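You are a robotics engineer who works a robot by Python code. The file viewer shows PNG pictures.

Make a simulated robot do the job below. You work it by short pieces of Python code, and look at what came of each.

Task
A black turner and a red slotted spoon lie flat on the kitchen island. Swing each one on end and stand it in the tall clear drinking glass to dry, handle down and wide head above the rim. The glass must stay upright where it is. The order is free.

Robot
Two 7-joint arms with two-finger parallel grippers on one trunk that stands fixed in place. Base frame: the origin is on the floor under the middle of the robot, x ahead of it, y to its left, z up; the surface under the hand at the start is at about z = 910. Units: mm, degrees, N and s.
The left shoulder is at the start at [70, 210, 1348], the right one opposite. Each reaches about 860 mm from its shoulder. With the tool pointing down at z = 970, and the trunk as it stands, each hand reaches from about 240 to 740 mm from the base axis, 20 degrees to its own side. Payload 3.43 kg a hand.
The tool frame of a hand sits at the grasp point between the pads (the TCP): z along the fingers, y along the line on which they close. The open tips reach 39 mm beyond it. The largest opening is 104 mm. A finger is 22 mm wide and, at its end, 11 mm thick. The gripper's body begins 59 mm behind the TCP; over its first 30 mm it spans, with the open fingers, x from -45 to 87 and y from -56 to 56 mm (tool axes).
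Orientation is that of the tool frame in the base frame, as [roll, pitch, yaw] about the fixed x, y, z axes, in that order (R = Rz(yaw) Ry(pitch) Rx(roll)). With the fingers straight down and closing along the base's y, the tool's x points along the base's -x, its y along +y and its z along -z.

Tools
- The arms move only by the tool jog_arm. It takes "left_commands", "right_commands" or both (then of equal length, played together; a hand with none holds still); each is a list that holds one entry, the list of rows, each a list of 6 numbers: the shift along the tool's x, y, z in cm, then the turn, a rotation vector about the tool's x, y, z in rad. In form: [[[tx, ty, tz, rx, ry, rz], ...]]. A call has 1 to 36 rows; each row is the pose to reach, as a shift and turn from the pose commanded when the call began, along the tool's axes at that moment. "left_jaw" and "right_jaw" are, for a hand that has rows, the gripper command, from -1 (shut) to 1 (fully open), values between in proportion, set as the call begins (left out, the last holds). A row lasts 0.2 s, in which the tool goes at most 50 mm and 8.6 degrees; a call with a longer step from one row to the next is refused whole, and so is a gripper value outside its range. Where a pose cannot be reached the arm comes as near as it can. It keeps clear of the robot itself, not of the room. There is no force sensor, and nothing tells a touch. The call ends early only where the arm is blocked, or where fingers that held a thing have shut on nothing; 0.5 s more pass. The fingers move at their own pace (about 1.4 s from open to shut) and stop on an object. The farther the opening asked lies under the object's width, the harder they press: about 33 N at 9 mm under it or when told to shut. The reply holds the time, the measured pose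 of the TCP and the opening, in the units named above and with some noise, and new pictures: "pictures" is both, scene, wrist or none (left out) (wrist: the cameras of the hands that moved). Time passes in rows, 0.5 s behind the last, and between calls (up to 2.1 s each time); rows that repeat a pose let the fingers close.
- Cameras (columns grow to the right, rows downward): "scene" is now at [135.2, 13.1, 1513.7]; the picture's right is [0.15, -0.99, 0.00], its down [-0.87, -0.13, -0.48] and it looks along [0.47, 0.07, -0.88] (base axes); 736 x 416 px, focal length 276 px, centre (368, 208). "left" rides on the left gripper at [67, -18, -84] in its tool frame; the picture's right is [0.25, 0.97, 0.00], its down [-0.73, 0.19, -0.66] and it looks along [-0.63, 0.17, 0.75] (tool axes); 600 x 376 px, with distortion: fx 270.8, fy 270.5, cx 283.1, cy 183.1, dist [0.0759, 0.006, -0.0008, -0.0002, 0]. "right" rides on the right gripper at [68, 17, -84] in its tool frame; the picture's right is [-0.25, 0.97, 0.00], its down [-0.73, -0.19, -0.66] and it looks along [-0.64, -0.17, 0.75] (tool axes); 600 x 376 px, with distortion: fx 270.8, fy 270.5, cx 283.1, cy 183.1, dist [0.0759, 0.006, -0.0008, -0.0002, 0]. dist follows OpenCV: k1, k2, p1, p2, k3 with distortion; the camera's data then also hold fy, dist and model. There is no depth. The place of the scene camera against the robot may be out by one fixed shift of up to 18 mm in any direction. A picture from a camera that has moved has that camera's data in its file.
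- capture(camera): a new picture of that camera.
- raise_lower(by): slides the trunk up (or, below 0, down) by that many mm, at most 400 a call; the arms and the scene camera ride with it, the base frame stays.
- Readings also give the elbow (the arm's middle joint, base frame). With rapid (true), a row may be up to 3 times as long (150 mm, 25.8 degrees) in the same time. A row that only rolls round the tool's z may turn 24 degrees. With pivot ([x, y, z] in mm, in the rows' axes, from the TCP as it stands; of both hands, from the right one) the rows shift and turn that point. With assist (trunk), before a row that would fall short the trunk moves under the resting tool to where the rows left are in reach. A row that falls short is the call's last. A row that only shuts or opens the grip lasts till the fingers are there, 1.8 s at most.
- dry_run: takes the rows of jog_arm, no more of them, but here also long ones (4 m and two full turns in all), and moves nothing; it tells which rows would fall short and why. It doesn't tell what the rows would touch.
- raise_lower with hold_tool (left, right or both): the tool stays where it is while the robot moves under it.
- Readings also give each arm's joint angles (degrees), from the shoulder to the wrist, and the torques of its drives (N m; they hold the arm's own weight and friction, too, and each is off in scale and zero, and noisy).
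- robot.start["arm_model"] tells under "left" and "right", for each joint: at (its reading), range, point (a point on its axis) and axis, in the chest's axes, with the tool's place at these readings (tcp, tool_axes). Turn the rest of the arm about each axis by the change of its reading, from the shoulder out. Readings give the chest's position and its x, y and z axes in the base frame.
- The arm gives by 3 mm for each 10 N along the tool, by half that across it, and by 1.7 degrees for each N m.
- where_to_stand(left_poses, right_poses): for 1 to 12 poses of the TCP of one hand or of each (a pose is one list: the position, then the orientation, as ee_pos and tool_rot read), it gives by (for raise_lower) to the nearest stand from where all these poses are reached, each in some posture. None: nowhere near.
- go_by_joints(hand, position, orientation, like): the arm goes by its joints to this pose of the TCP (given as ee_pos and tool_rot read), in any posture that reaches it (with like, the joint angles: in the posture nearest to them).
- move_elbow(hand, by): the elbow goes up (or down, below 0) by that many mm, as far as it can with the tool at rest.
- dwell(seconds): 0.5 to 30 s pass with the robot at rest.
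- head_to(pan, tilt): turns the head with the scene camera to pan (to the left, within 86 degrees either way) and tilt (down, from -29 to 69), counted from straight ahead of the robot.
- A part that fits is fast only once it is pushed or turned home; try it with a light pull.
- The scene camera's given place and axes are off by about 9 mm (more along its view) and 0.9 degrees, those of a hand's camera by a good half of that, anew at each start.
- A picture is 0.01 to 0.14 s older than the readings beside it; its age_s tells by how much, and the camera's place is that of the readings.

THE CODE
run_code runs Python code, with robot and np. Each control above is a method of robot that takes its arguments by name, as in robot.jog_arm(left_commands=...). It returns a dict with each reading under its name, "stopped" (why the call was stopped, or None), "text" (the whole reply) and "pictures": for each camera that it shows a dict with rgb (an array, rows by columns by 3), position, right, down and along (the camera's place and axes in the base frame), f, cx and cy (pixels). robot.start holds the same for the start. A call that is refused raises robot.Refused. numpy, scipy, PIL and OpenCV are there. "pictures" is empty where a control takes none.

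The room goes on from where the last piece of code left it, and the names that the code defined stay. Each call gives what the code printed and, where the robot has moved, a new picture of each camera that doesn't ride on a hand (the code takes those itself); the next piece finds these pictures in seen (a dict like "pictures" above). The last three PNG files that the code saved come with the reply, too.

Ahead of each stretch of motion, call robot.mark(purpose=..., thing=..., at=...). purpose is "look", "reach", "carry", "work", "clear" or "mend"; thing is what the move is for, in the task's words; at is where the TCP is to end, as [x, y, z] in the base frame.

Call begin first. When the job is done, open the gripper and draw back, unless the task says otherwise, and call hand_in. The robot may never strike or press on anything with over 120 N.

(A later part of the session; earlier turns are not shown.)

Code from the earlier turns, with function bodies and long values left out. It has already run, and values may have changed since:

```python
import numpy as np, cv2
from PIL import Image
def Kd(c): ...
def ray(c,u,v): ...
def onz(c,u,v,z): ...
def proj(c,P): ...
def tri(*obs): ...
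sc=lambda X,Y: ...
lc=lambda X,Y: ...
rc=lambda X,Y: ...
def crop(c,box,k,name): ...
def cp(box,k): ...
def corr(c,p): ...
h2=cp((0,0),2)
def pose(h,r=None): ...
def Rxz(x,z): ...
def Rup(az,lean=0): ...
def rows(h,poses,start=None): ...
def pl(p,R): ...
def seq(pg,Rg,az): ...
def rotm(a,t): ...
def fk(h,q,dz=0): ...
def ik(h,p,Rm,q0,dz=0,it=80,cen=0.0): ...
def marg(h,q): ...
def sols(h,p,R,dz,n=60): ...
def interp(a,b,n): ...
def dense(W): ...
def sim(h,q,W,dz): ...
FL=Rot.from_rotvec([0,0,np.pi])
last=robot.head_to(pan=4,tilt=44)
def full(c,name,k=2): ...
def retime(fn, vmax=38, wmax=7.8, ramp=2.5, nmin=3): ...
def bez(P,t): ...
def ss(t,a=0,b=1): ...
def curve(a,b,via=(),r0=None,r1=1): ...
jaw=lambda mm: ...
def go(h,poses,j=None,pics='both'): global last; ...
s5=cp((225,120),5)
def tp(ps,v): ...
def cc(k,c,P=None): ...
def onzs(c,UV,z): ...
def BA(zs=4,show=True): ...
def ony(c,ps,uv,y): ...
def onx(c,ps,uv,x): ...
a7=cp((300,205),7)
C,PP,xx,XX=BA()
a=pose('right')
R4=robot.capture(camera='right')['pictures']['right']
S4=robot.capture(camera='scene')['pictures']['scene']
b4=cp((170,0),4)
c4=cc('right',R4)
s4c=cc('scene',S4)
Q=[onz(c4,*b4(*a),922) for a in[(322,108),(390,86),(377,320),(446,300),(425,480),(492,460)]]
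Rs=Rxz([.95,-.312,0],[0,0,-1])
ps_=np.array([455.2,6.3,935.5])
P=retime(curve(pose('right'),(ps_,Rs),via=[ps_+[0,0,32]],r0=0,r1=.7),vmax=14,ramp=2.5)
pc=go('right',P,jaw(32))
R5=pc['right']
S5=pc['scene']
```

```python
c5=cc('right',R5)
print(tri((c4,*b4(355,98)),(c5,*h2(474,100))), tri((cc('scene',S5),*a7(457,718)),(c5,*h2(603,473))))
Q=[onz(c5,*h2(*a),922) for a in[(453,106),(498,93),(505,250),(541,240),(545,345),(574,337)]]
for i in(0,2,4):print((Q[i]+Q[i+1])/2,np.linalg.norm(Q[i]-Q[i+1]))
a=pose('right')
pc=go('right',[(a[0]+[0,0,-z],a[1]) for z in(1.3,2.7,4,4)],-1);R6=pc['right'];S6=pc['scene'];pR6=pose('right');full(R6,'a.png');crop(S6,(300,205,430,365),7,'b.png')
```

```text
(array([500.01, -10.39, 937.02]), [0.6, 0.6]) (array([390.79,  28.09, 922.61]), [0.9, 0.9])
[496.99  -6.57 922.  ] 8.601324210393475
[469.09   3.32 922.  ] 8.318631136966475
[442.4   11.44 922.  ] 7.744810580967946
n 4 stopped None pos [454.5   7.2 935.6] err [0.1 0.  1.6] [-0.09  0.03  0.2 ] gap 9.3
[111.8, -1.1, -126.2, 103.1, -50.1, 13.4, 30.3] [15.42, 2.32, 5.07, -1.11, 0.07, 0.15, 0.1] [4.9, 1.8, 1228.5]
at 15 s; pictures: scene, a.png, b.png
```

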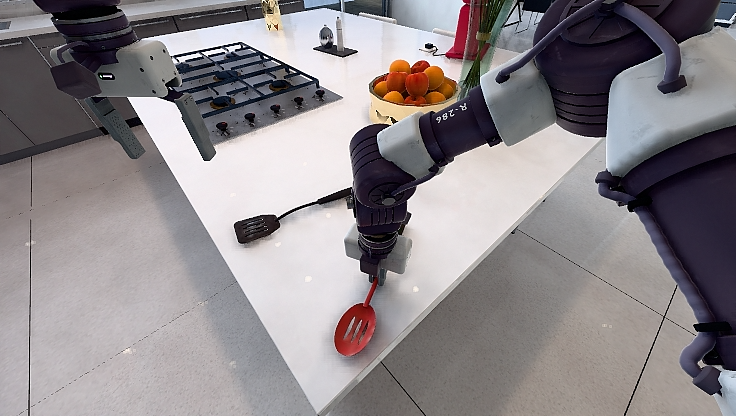

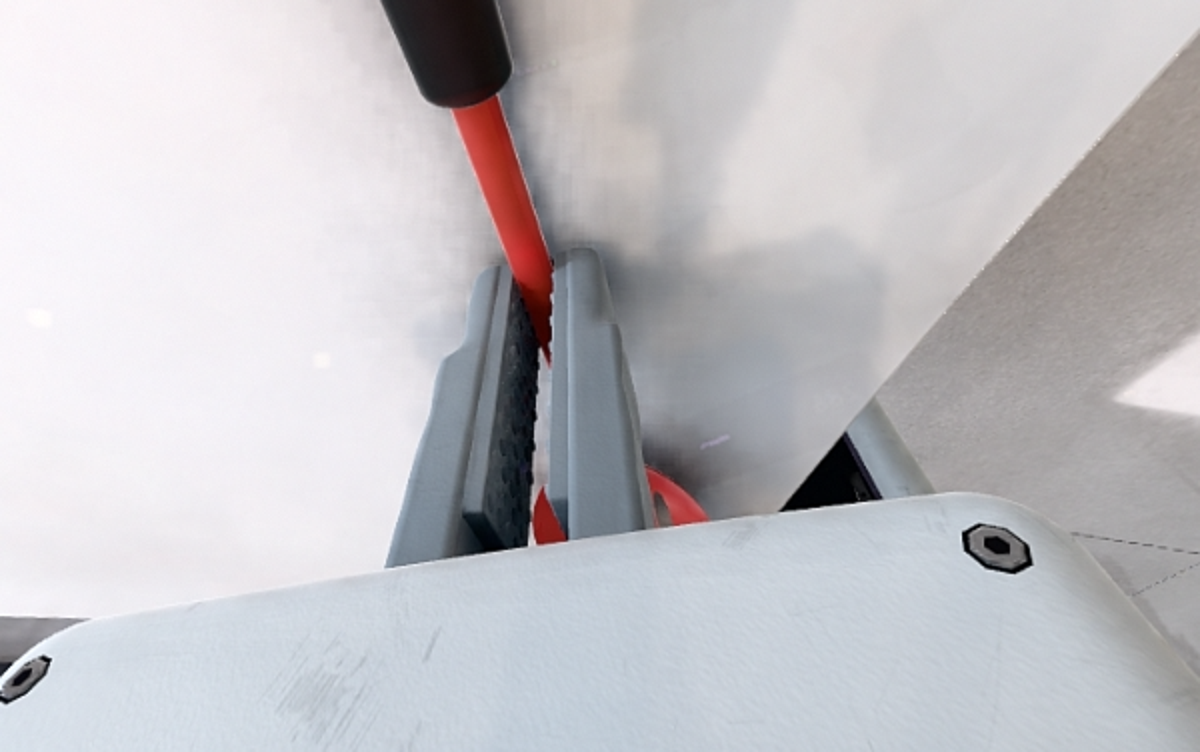

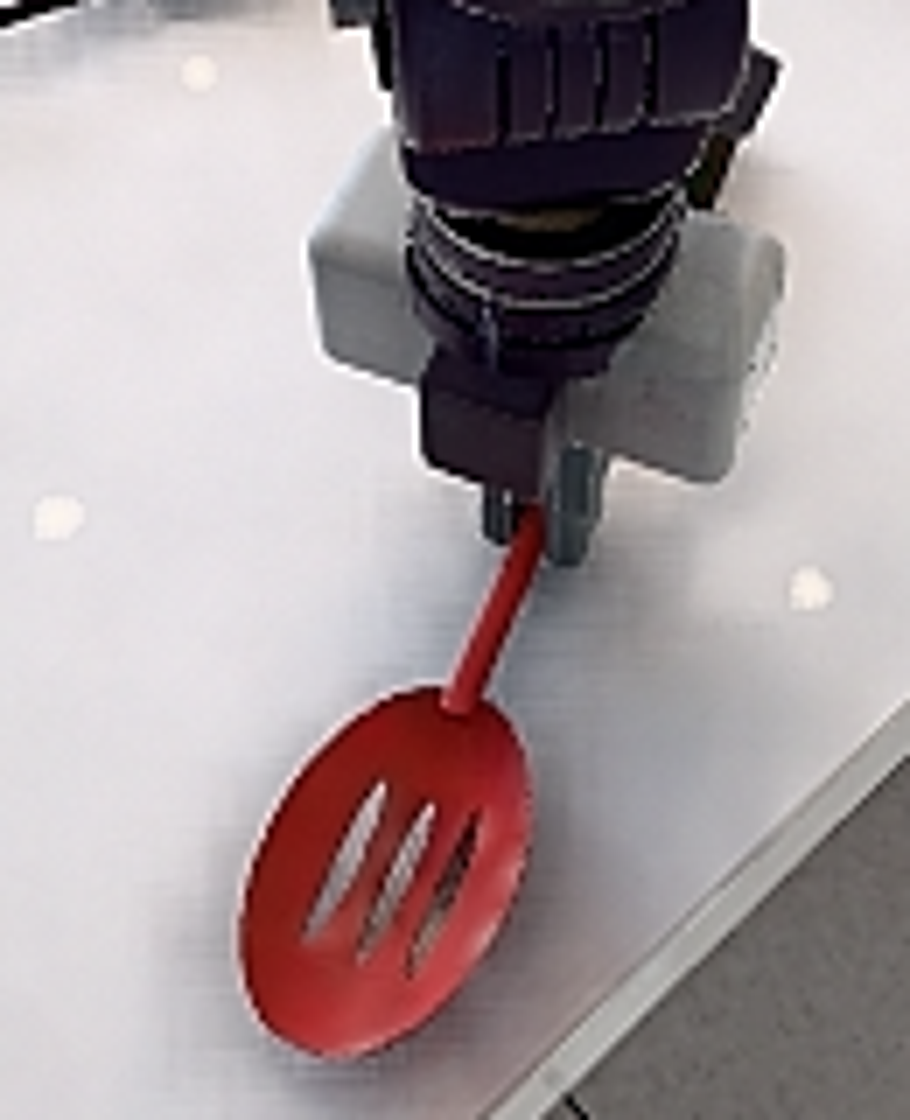

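```python
G=np.array([773.1,-37.1,0]);ZT=908.;ZR=1049.
tipS=np.array([175,0,20.5]);bodyS=np.array([tipS,[110,0,15],[46,0,10],[-155,0,8],[-110,37,8],[-110,-37,8],[-110,0,25],[87,0,-59],[87,30,-89]])
def at(tipw,R,tipt): return (np.array(tipw,float)-R.apply(tipt),R)
AZ=22
H=at(G+[0,0,ZR+28],Rup(AZ,4)*FL,tipS);print(H[0])
a=pose('right')
fn=curve(a,H,via=[a[0]+[0,0,170],[560,-70,1300]],r0=.08,r1=.97)
P=retime(fn,vmax=30,wmax=7,ramp=3)
for p,R in P:
    B=p+R.apply(bodyS);print(np.round(p),'tip',np.round(B[0]),'head',np.round(B[3]),'minz',round(B[:,2].min()),'dG',round(np.linalg.norm((B[0]-G)[:2])))
E=at(G+[7,3,917],Rup(AZ,11)*FL,tipS)
print(len(P),robot.dry_run(right_commands=[rows('right',P+[E])])['text'])
```

```text
[ 765.46  -40.19 1253.  ]
[455.   7. 946.] tip [621. -48. 925.] head [307.  56. 938.] minz 921 dG 153
[456.   6. 965.] tip [622. -48. 945.] head [308.  55. 957.] minz 940 dG 152
[459.   4. 995.] tip [624. -52. 974.] head [312.  54. 987.] minz 970 dG 149
[ 464.    1. 1024.] tip [ 627.  -61. 1000.] head [ 319.   58. 1019.] minz 1000 dG 148
[ 471.   -3. 1052.] tip [ 628.  -76. 1022.] head [ 331.   66. 1052.] minz 1022 dG 150
[ 478.   -6. 1074.] tip [ 628.  -90. 1037.] head [ 345.   74. 1081.] minz 1037 dG 154
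[ 485.   -9. 1092.] tip [ 627. -102. 1047.] head [ 359.   80. 1107.] minz 1047 dG 160
[ 492.  -13. 1108.] tip [ 626. -113. 1055.] head [ 374.   86. 1132.] minz 1055 dG 166
[ 499.  -16. 1123.] tip [ 624. -122. 1060.] head [ 390.   91. 1155.] minz 1060 dG 172
[ 506.  -19. 1136.] tip [ 622. -130. 1064.] head [ 407.   93. 1178.] minz 1064 dG 178
[ 514.  -21. 1149.] tip [ 619. -136. 1067.] head [ 425.   95. 1201.] minz 1067 dG 183
[ 521.  -24. 1161.] tip [ 617. -140. 1068.] head [ 443.   94. 1223.] minz 1068 dG 187
[ 530.  -27. 1172.] tip [ 615. -142. 1069.] head [ 461.   92. 1244.] minz 1069 dG 189
[ 538.  -29. 1182.] tip [ 614. -142. 1070.] head [ 480.   89. 1265.] minz 1070 dG 191
[ 547.  -32. 1192.] tip [ 613. -140. 1070.] head [ 500.   83. 1285.] minz 1070 dG 191
[ 557.  -34. 1201.] tip [ 613. -137. 1070.] head [ 519.   76. 1304.] minz 1070 dG 189
[ 567.  -36. 1210.] tip [ 614. -132. 1070.] head [ 539.   68. 1322.] minz 1070 dG 185
[ 578.  -39. 1219.] tip [ 617. -126. 1071.] head [ 559.   58. 1339.] minz 1071 dG 180
[ 590.  -41. 1227.] tip [ 621. -118. 1072.] head [ 578.   46. 1355.] minz 1072 dG 172
[ 602.  -42. 1235.] tip [ 627. -109. 1073.] head [ 599.   34. 1370.] minz 1073 dG 163
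[ 617.  -44. 1242.] tip [ 636.  -98. 1075.] head [ 619.   20. 1383.] minz 1075 dG 150
[ 633.  -46. 1248.] tip [ 647.  -87. 1077.] head [ 641.    6. 1394.] minz 1077 dG 135
[ 652.  -47. 1254.] tip [ 663.  -74. 1080.] head [ 665.   -9. 1404.] minz 1080 dG 116
[ 677.  -47. 1258.] tip [ 686.  -61. 1083.] head [ 693.  -23. 1411.] minz 1083 dG 90
[ 707.  -46. 1260.] tip [ 715.  -49. 1084.] head [ 724.  -33. 1414.] minz 1084 dG 60
[ 736.  -44. 1258.] tip [ 744.  -41. 1082.] head [ 754.  -36. 1412.] minz 1082 dG 29
[ 756.  -42. 1255.] tip [ 763.  -38. 1079.] head [ 773.  -34. 1409.] minz 1079 dG 10
[ 765.  -40. 1253.] tip [ 773.  -37. 1077.] head [ 783.  -33. 1407.] minz 1077 dG 0
28 every row is in reach
at 15 s; pictures: scene
```

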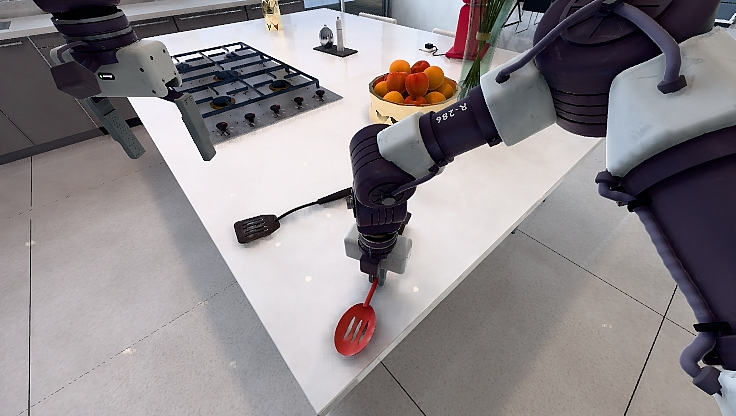

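```python
robot.mark(purpose='carry',thing='red slotted spoon',at=[float(a) for a in E[0]])
pc=go('right',P);R7=pc['right'];S7=pc['scene'];pR7=pose('right')
L7=robot.capture(camera='left')['pictures']['left']
def over(c,k,Pw,box,sc_,name,circ=True):
    im=np.array(Image.fromarray(c['rgb']).crop(box).resize(((box[2]-box[0])*sc_,(box[3]-box[1])*sc_),Image.BICUBIC));c=cc(k,c)
    f=lambda W:((proj(c,W)-box[:2]+.5)*sc_-.5)
    for u,v in f(Pw):cv2.circle(im,(int(u),int(v)),4,(0,255,0),-1)
    if circ:
        t=np.linspace(0,2*np.pi,12,endpoint=False)
        for z,r in((ZR,32.7),(ZT+3,30.6)):
            for u,v in f(G+np.stack([r*np.cos(t),r*np.sin(t),0*t+z],1)):cv2.circle(im,(int(u),int(v)),2,(0,120,255),-1)
    Image.fromarray(im).save(name)
over(S7,'scene',tp(pR7,bodyS[:4]),(330,0,500,210),6,'a.png');full(R7,'b.png');full(L7,'c.png')
```

```text
n 28 stopped None pos [ 765.3  -43.  1249.7] err [-0.16 -2.81 -3.3 ] [ 0.38  0.13 -0.11] gap 9.3
[100.5, 28.9, -97.4, 87.8, -9.4, -35.3, 104.5] [22.27, -0.21, 9.32, -1.17, 2.24, -0.38, -0.11] [4.8, 2.0, 1227.6]
at 21 s; pictures: scene, a.png, b.png, c.png
```

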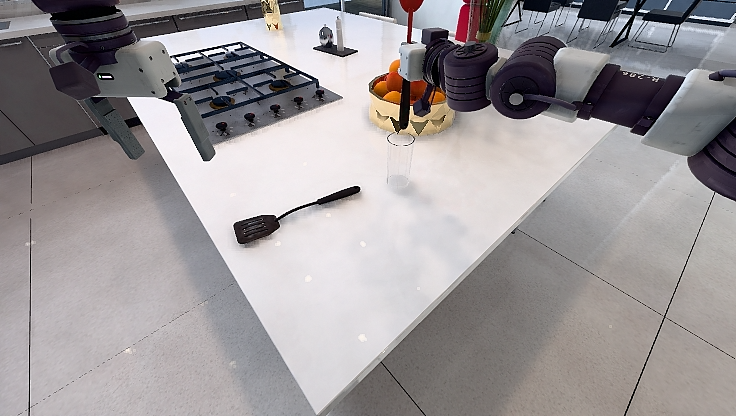

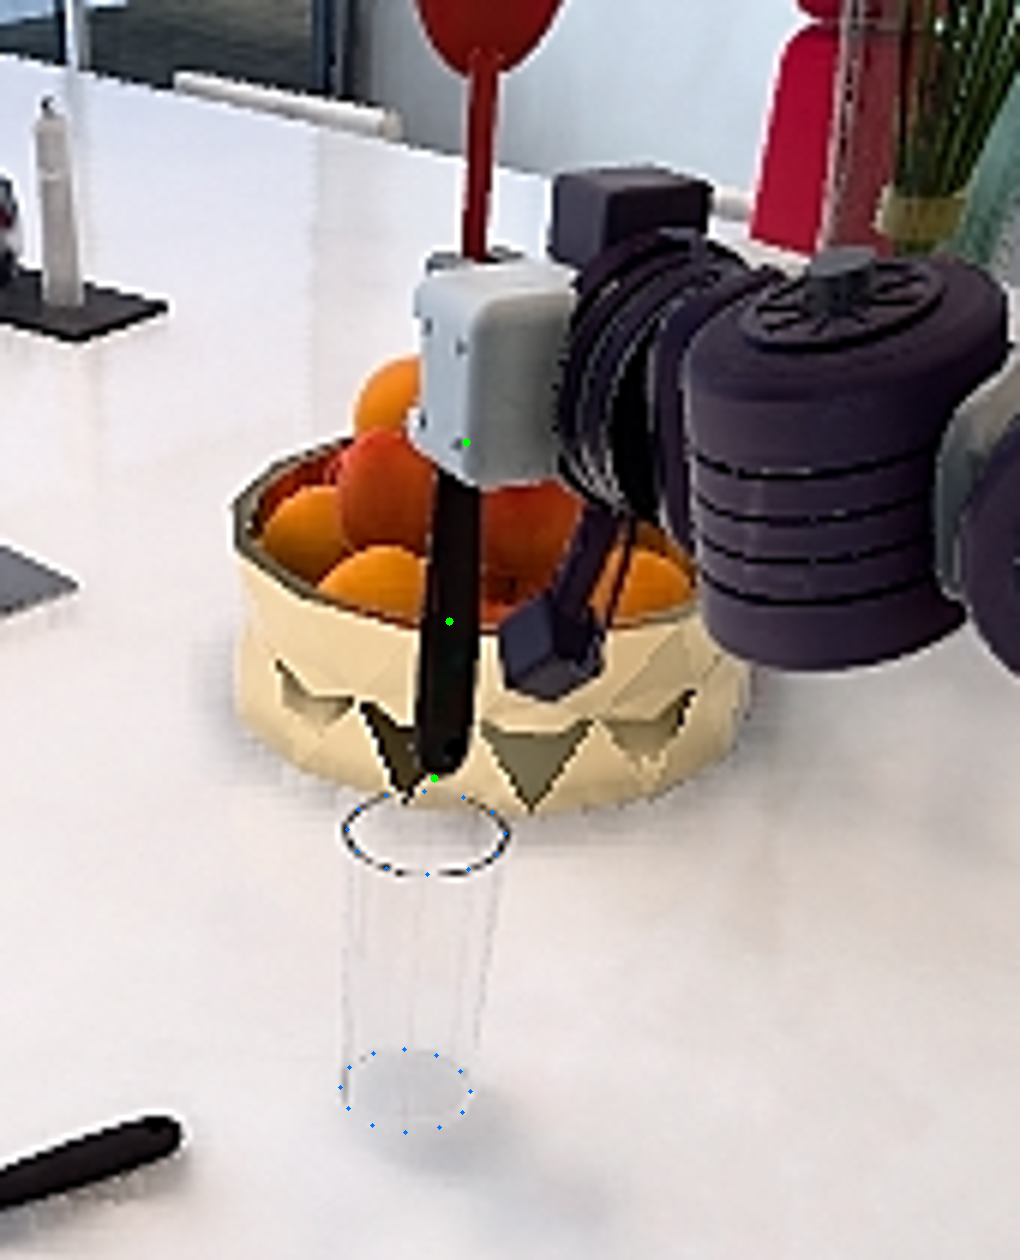

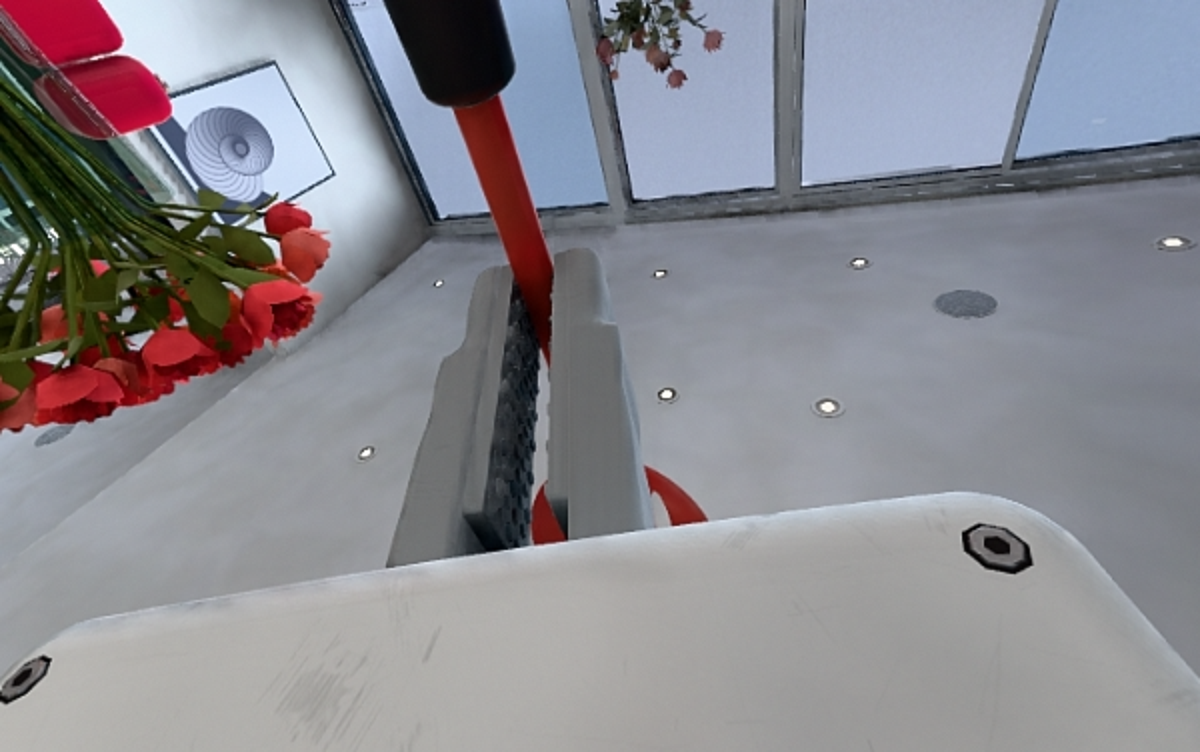

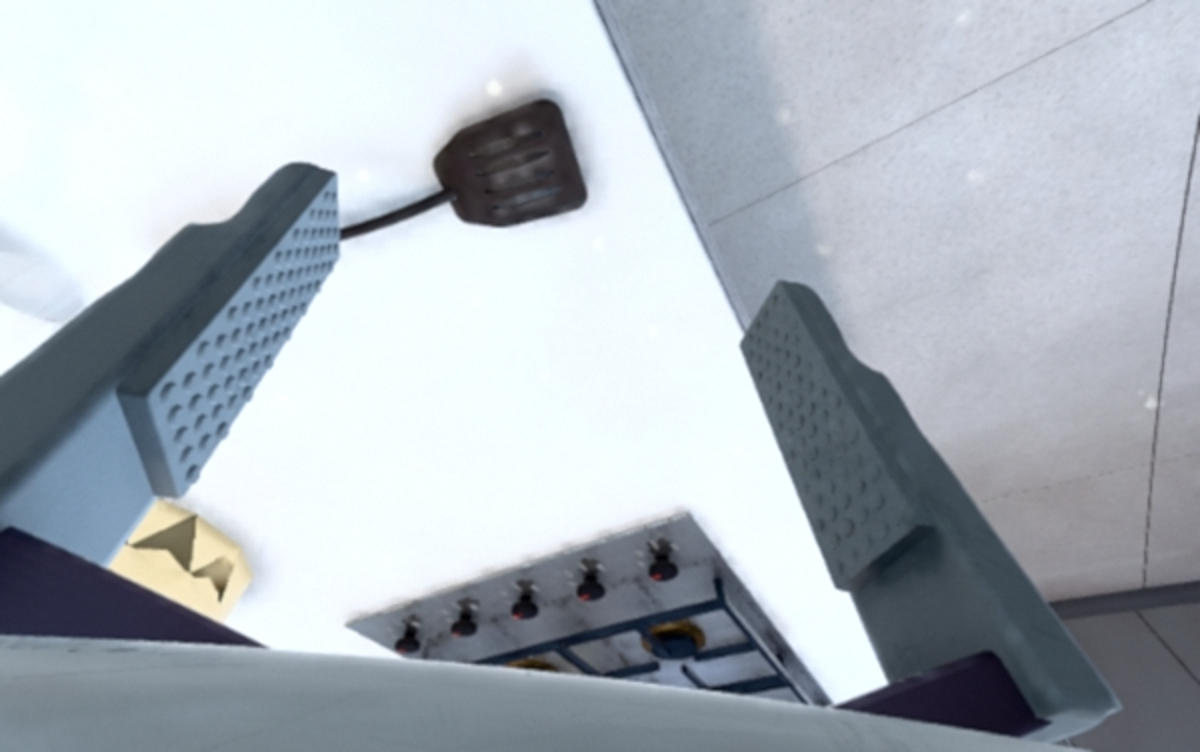

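```python
tipS=np.array([174.5,-2,20.5])
fw=np.array([np.cos(np.radians(AZ)),np.sin(np.radians(AZ)),0])
def tipcurve(a,tipt,end,Rend,via=(),r0=0,r1=1):
    f=curve((tp(a,tipt),a[1]),(np.array(end,float),Rend),via,r0,r1)
    return lambda t:at(*f(t),tipt)
P=retime(tipcurve(pose('right'),tipS,G+6*fw+[0,0,914],Rup(AZ,10.5)*FL,via=[G+[0,0,1030]],r0=.35),vmax=18,ramp=3.5)
print([np.round(tp(P[-1],b)-G) for b in bodyS])
pc=go('right',P);R8=pc['right'];S8=pc['scene'];pR8=pose('right')
L8=robot.capture(camera='left')['pictures']['left']
over(S8,'scene',tp(pR8,[tipS,*bodyS[1:4]]),(330,20,500,210),6,'a.png');over(R8,'right',tp(pR8,bodyS[2:3]),(0,0,600,376),2,'b.png');over(L8,'left',tp(pR8,[tipS]),(0,90,100,200),7,'c.png')
```

```text
[array([  5.,   4., 914.]), array([ 11.,   6., 978.]), array([  17.,    9., 1042.]), array([  49.,   22., 1240.]), array([  28.,   53., 1196.]), array([  55.,  -15., 1196.]), array([  57.,   25., 1193.]), array([ -53.,  -19., 1015.]), array([ -91.,   -2., 1020.])]
n 12 stopped None pos [ 789.   -29.8 1090.8] err [ 0.29 -1.16  1.49] [-0.02 -0.33  0.21] gap 9.3
[87.6, 22.8, -105.0, 77.0, 3.4, -31.9, 97.7] [23.16, 0.82, 9.25, -0.92, 2.08, -0.13, -0.08] [4.7, 1.9, 1227.8]
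at 24 s; pictures: scene, a.png, b.png, c.png
```

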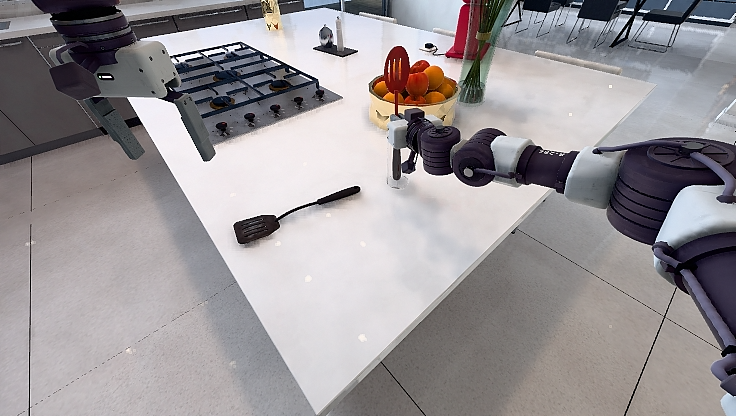

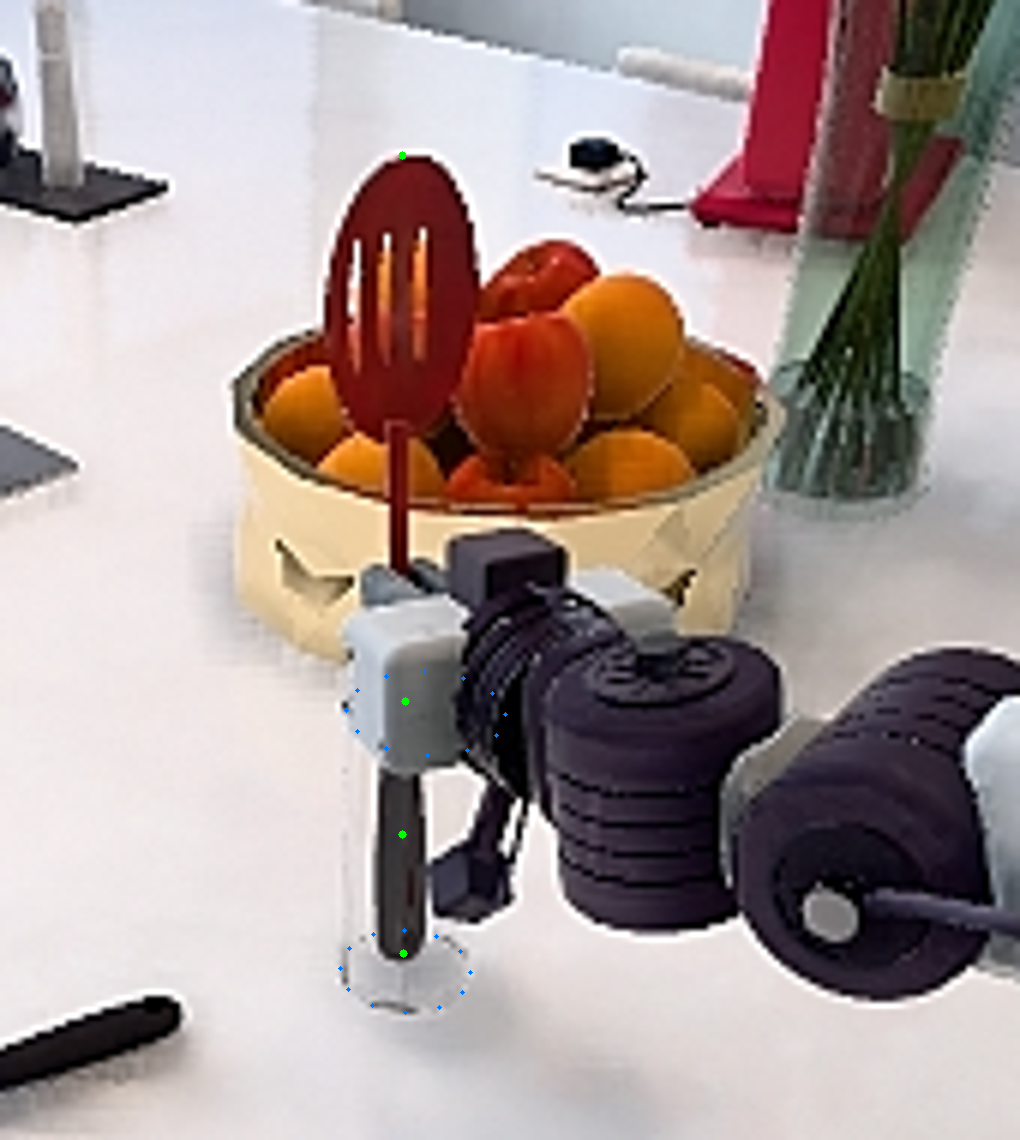

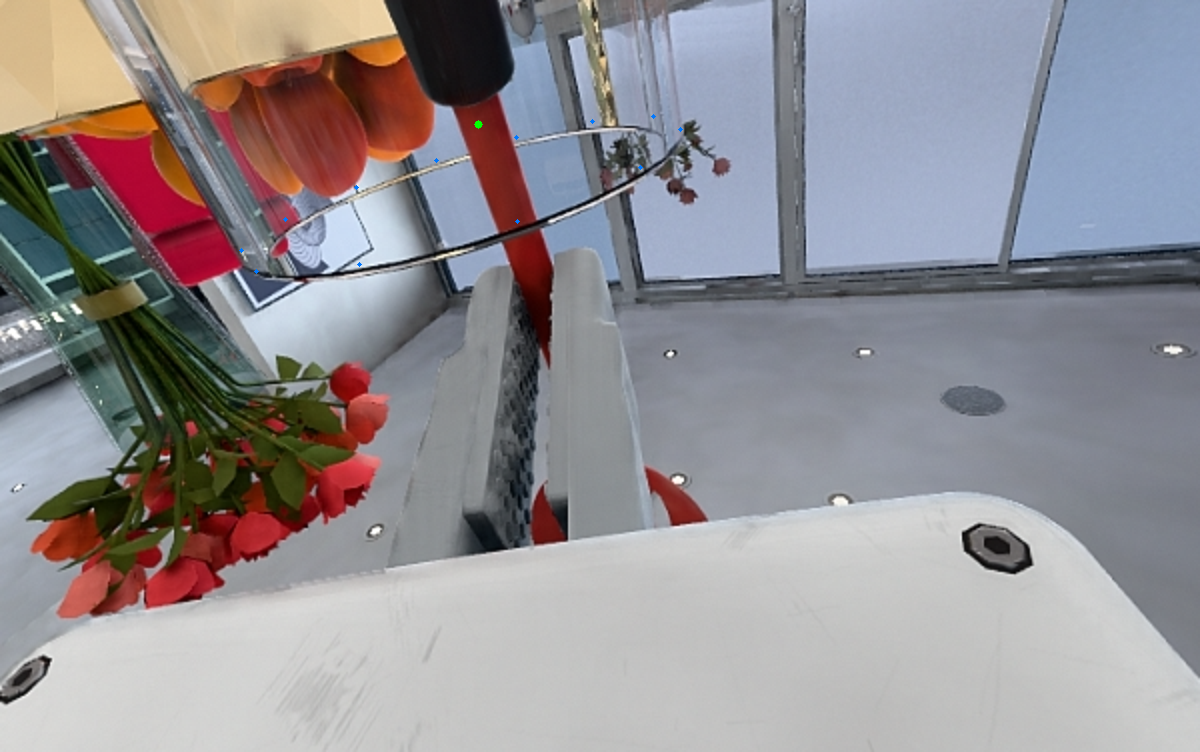

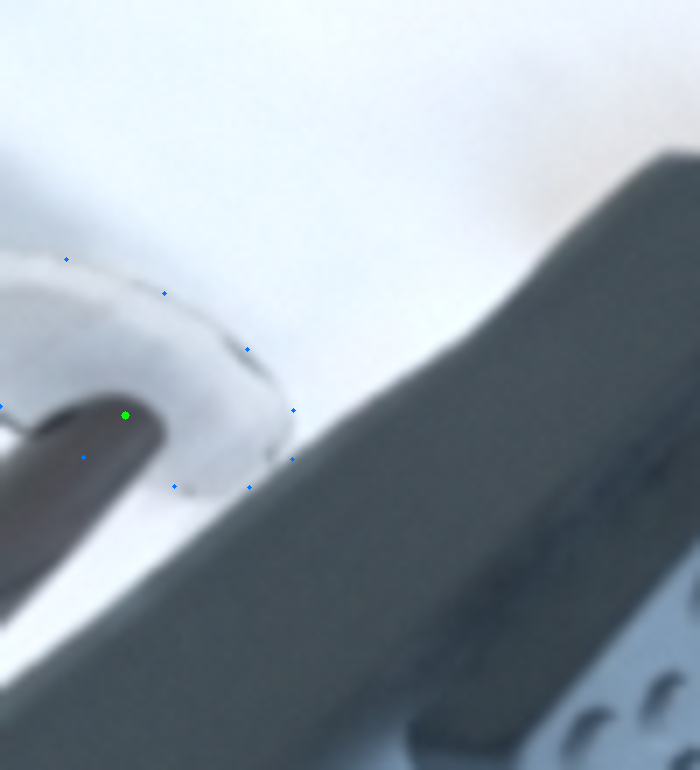

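```python
park=np.array([600,-260,1120.])
robot.mark(purpose='clear',thing='red slotted spoon',at=[float(a) for a in park])
pc=go('right',[pose('right')],jaw(44));R9=pc['right'];S9=pc['scene']
over(S9,'scene',tp(pR8,[tipS,*bodyS[1:4]]),(330,20,500,210),6,'a.png');over(R9,'right',tp(pR8,bodyS[2:3]),(0,0,600,376),2,'b.png')
```

```text
n 1 stopped None pos [ 789.2  -31.  1092.1] err [ 0.2 -1.2  1.3] [-0.06  0.09 -0.1 ] gap 44.2
[87.7, 22.8, -104.9, 76.9, 3.1, -31.8, 97.8] [22.08, 0.69, 9.32, -1.31, 2.07, -0.18, -0.08] [4.7, 2.0, 1227.8]
at 25 s; pictures: scene, a.png, b.png
```

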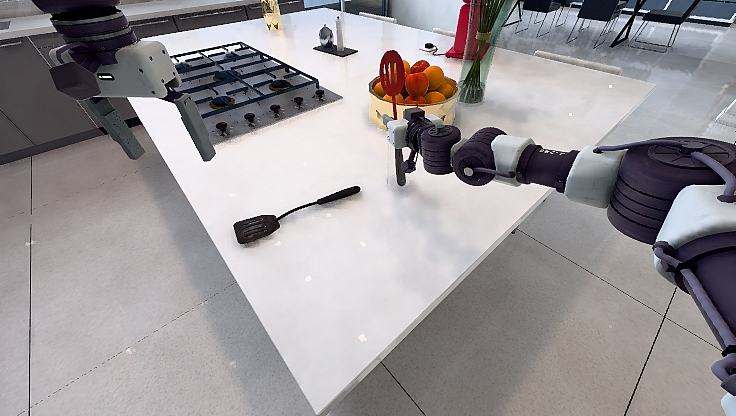

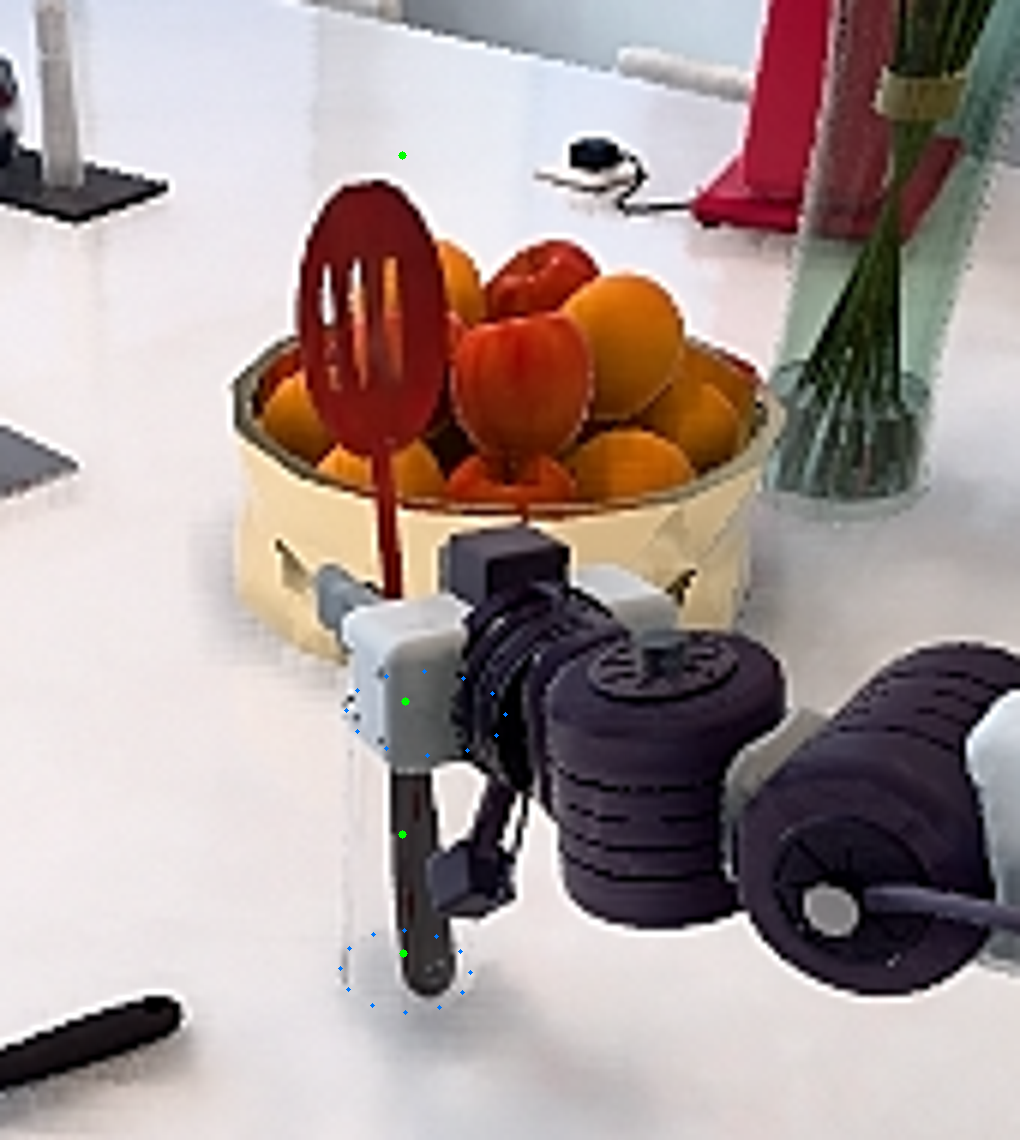

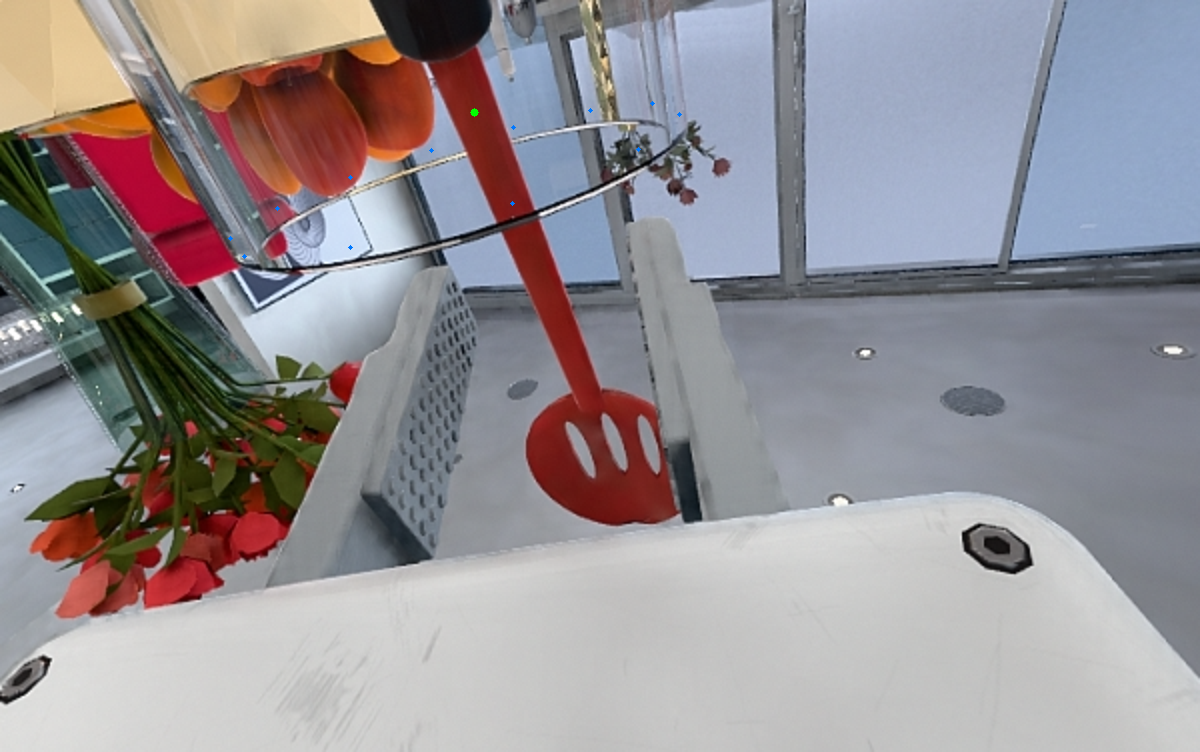

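```python
park=np.array([635,-205,1110.])
robot.mark(purpose='clear',thing='red slotted spoon',at=[float(a) for a in park])
a=pose('right')
P=retime(curve(a,(park,Rup(42,42)*FL),via=[a[0]-110*fw+[0,0,15]],r0=.15,r1=1),vmax=36,ramp=3)
d=robot.dry_run(right_commands=[rows('right',P)])['text'];print(d)
if 'every row' in d:
    pc=go('right',P,1);R10=pc['right'];S10=pc['scene'];pR10=pose('right')
    over(S10,'scene',[G+[0,0,ZT]],(330,20,500,210),6,'a.png');over(R10,'right',[G+[0,0,ZT]],(0,0,600,376),2,'b.png')
dT=XX['t_head']-XX['t_neck'];dT[2]=0;dT/=np.linalg.norm(dT);print(dT,onz(C['S1'],*s5(676,342),914),(XX['t_c1']+XX['t_c2'])/2)
Rt=Rxz(dT,[0,0,-1]);pt_=XX['t_neck']+45*dT;pt_[2]=936
q0=np.array(last['left_joint angles'])
for hz in(70,120):
    q1,e=ik('left',pt_+[0,0,hz],Rt.as_matrix(),[108,10,-132,54,-66,36,75],-119,cen=.15);print(q1,e)
    for t in np.linspace(0,1,11):
        p,R,Pj,_=fk('left',q0+(q1-q0)*t,-119);print(np.round(p),R[:,2],np.round(Pj[3]))
```

```text
every row is in reach
n 10 stopped None pos [ 633.4 -202.9 1107.4] err [-1.6  2.1 -2.6] [-0.08 -0.21 -0.42] gap 103.4
[109.8, 53.0, -107.2, 101.4, -38.5, 3.3, 101.7] [17.34, -3.09, 9.39, -2.2, 1.58, -0.18, -0.04] [4.7, 0.0, 1228.2]
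[-0.55  0.83  0.  ] [735.85  66.02 914.  ] [555.47 338.53 921.34]
[ 106.32   12.2  -127.94   51.69  -72.12   33.53   72.84] 7.930033502985031e-08
[ 487.  321. 1218.] [ 0. -0. -1.] [ 256.  390. 1472.]
[ 450.  453. 1230.] [ 0.13 -0.09 -0.99] [ 178.  461. 1455.]
[ 398.  545. 1186.] [ 0.23 -0.22 -0.95] [ 116.  517. 1403.]
[ 365.  580. 1099.] [ 0.29 -0.37 -0.88] [  85.  552. 1325.]
[ 366.  556. 1001.] [ 0.29 -0.54 -0.79] [  93.  565. 1241.]
[399. 487. 921.] [ 0.21 -0.68 -0.7 ] [ 138.  554. 1171.]
[444. 394. 875.] [ 0.08 -0.75 -0.66] [ 209.  523. 1132.]
[489. 305. 863.] [-0.08 -0.73 -0.68] [ 288.  473. 1130.]
[533. 241. 877.] [-0.19 -0.58 -0.79] [ 357.  409. 1167.]
[583. 210. 921.] [-0.17 -0.33 -0.93] [ 402.  337. 1231.]
[ 643.  207. 1006.] [ 0. -0. -1.] [ 412.  261. 1309.]
[ 111.88   10.21 -132.38   50.53  -73.8    40.53   71.39] 1.6259197957928973e-07
[ 487.  321. 1218.] [ 0. -0. -1.] [ 256.  390. 1472.]
[ 448.  454. 1231.] [ 0.13 -0.1  -0.99] [ 176.  462. 1456.]
[ 394.  544. 1187.] [ 0.23 -0.25 -0.94] [ 112.  518. 1401.]
[ 363.  575. 1100.] [ 0.29 -0.42 -0.86] [  82.  553. 1321.]
[ 369.  546. 1004.] [ 0.29 -0.59 -0.75] [  94.  565. 1237.]
[405. 472. 930.] [ 0.21 -0.73 -0.65] [ 145.  553. 1169.]
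[452. 378. 892.] [ 0.06 -0.8  -0.6 ] [ 220.  519. 1135.]
[497. 291. 887.] [-0.11 -0.76 -0.64] [ 300.  467. 1142.]
[539. 231. 909.] [-0.22 -0.6  -0.77] [ 366.  401. 1187.]
[588. 206. 960.] [-0.19 -0.34 -0.92] [ 404.  328. 1258.]
[ 643.  207. 1056.] [ 0. -0. -1.] [ 405.  250. 1341.]
at 27 s; pictures: scene, a.png, b.png
```

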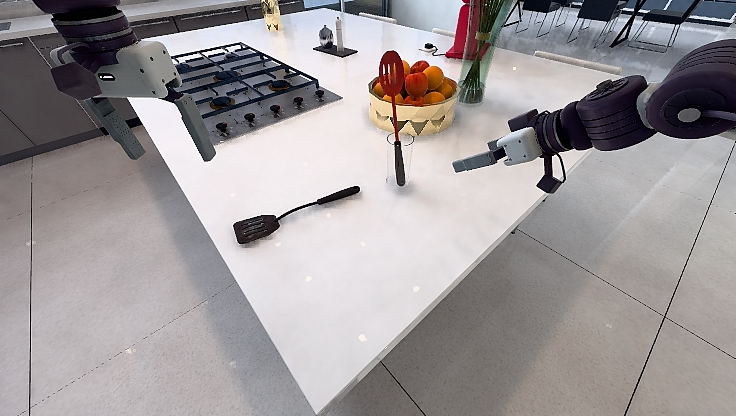

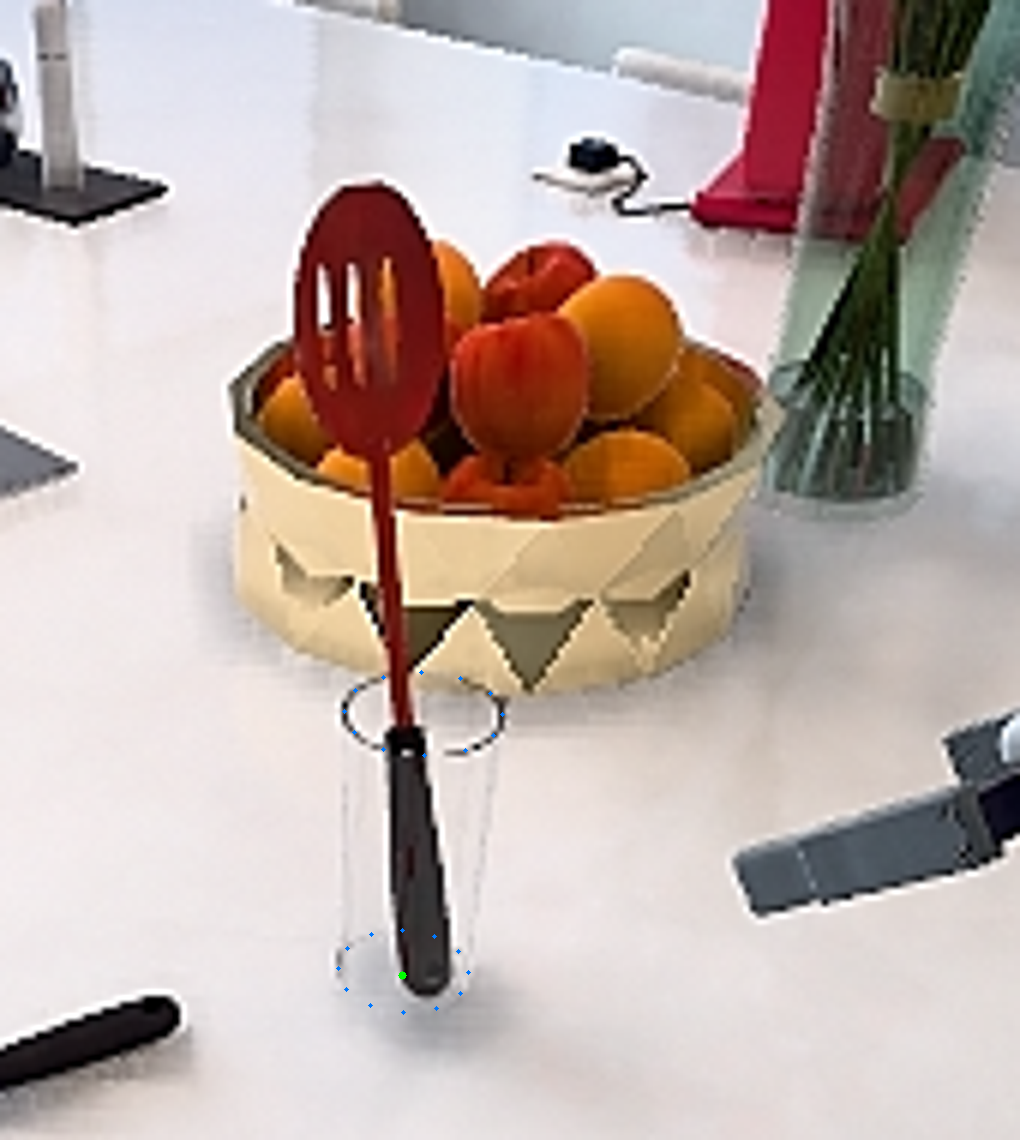

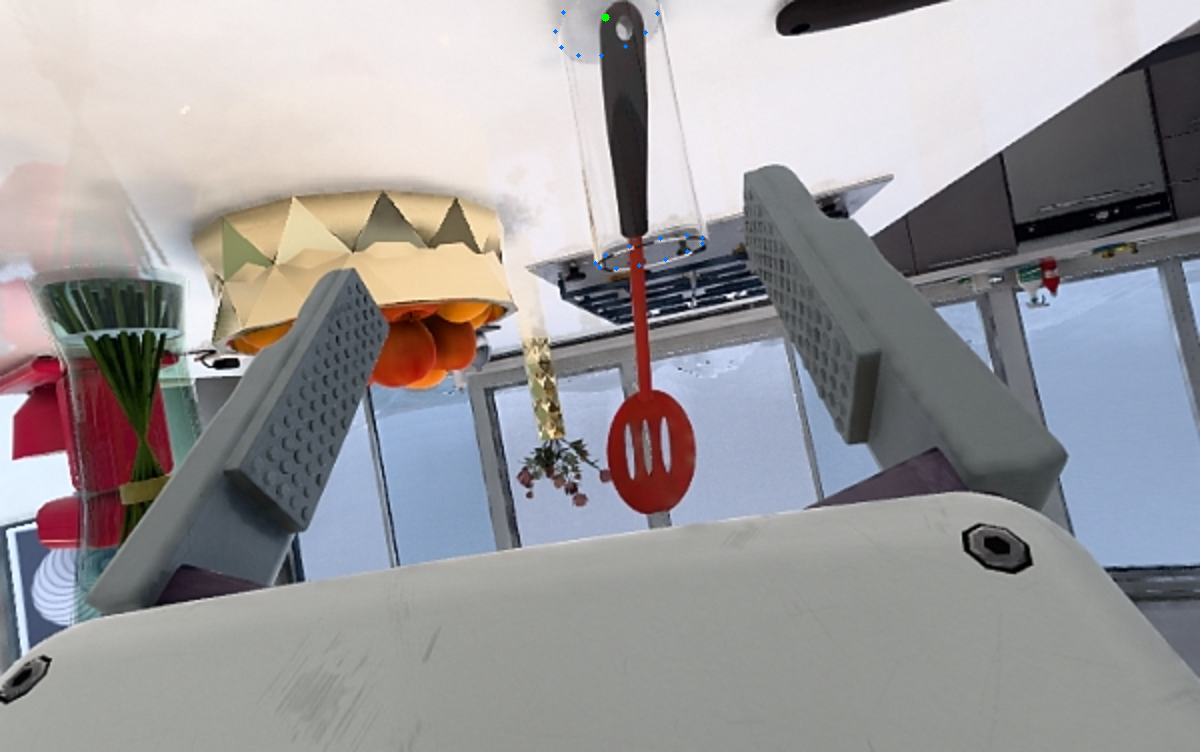

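```python
robot.mark(purpose='reach',thing='black turner',at=[float(a) for a in pt_])
tgt=pl(pt_+[0,0,130],Rt);print(tgt)
try:
    last=robot.go_by_joints(hand='left',position=tgt[:3],orientation=tgt[3:],like=[113.,9.,-135.,51.,-71.,43.,72.])
    print(last['text'])
    L11=robot.capture(camera='left')['pictures']['left'];pL11=pose('left')
    over(L11,'left',[XX['t_neck'],XX['t_head']],(0,0,600,376),2,'b.png')
except robot.Refused as e: print('refused',e)
```

```text
[642.8729480826454, 207.26979853064523, 1066.0, 180.0, 0.0, 123.39858892490243]
time: 33.5
left_ee_pos: [645.9, 205.7, 1066.1]
left_tool_rot: [-179.9, 0.1, 123.5]
left_finger_gap: 104.0
left_joint angles: [113.2, 10.9, -130.9, 51.5, -75.5, 39.9, 71.0]
left_joint torques: [21.78, 0.08, 4.05, -3.74, -0.07, -0.14, 0.02]
left_elbow: [404.2, 252.4, 1346.7]
right_ee_pos: [633.5, -205.5, 1108.2]
right_tool_rot: [-179.8, 48.0, -138.3]
right_finger_gap: 103.4
right_joint angles: [109.9, 53.1, -107.2, 101.5, -38.7, 3.3, 101.8]
right_joint torques: [17.25, -2.58, 9.37, -2.18, 1.69, -0.17, -0.11]
right_elbow: [297.5, -477.0, 1304.6]
trunk travel left (down, up): [-723.0, 217.0]
chest position: [6.2, -1.6, 1227.9]
chest axes: [[1.0, 0.0, -0.0048], [0.0, 1.0, 0.0009], [0.0048, -0.0009, 1.0]]
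head pan, tilt: [3.9, 44.0]
at 34 s; pictures: scene, b.png
```

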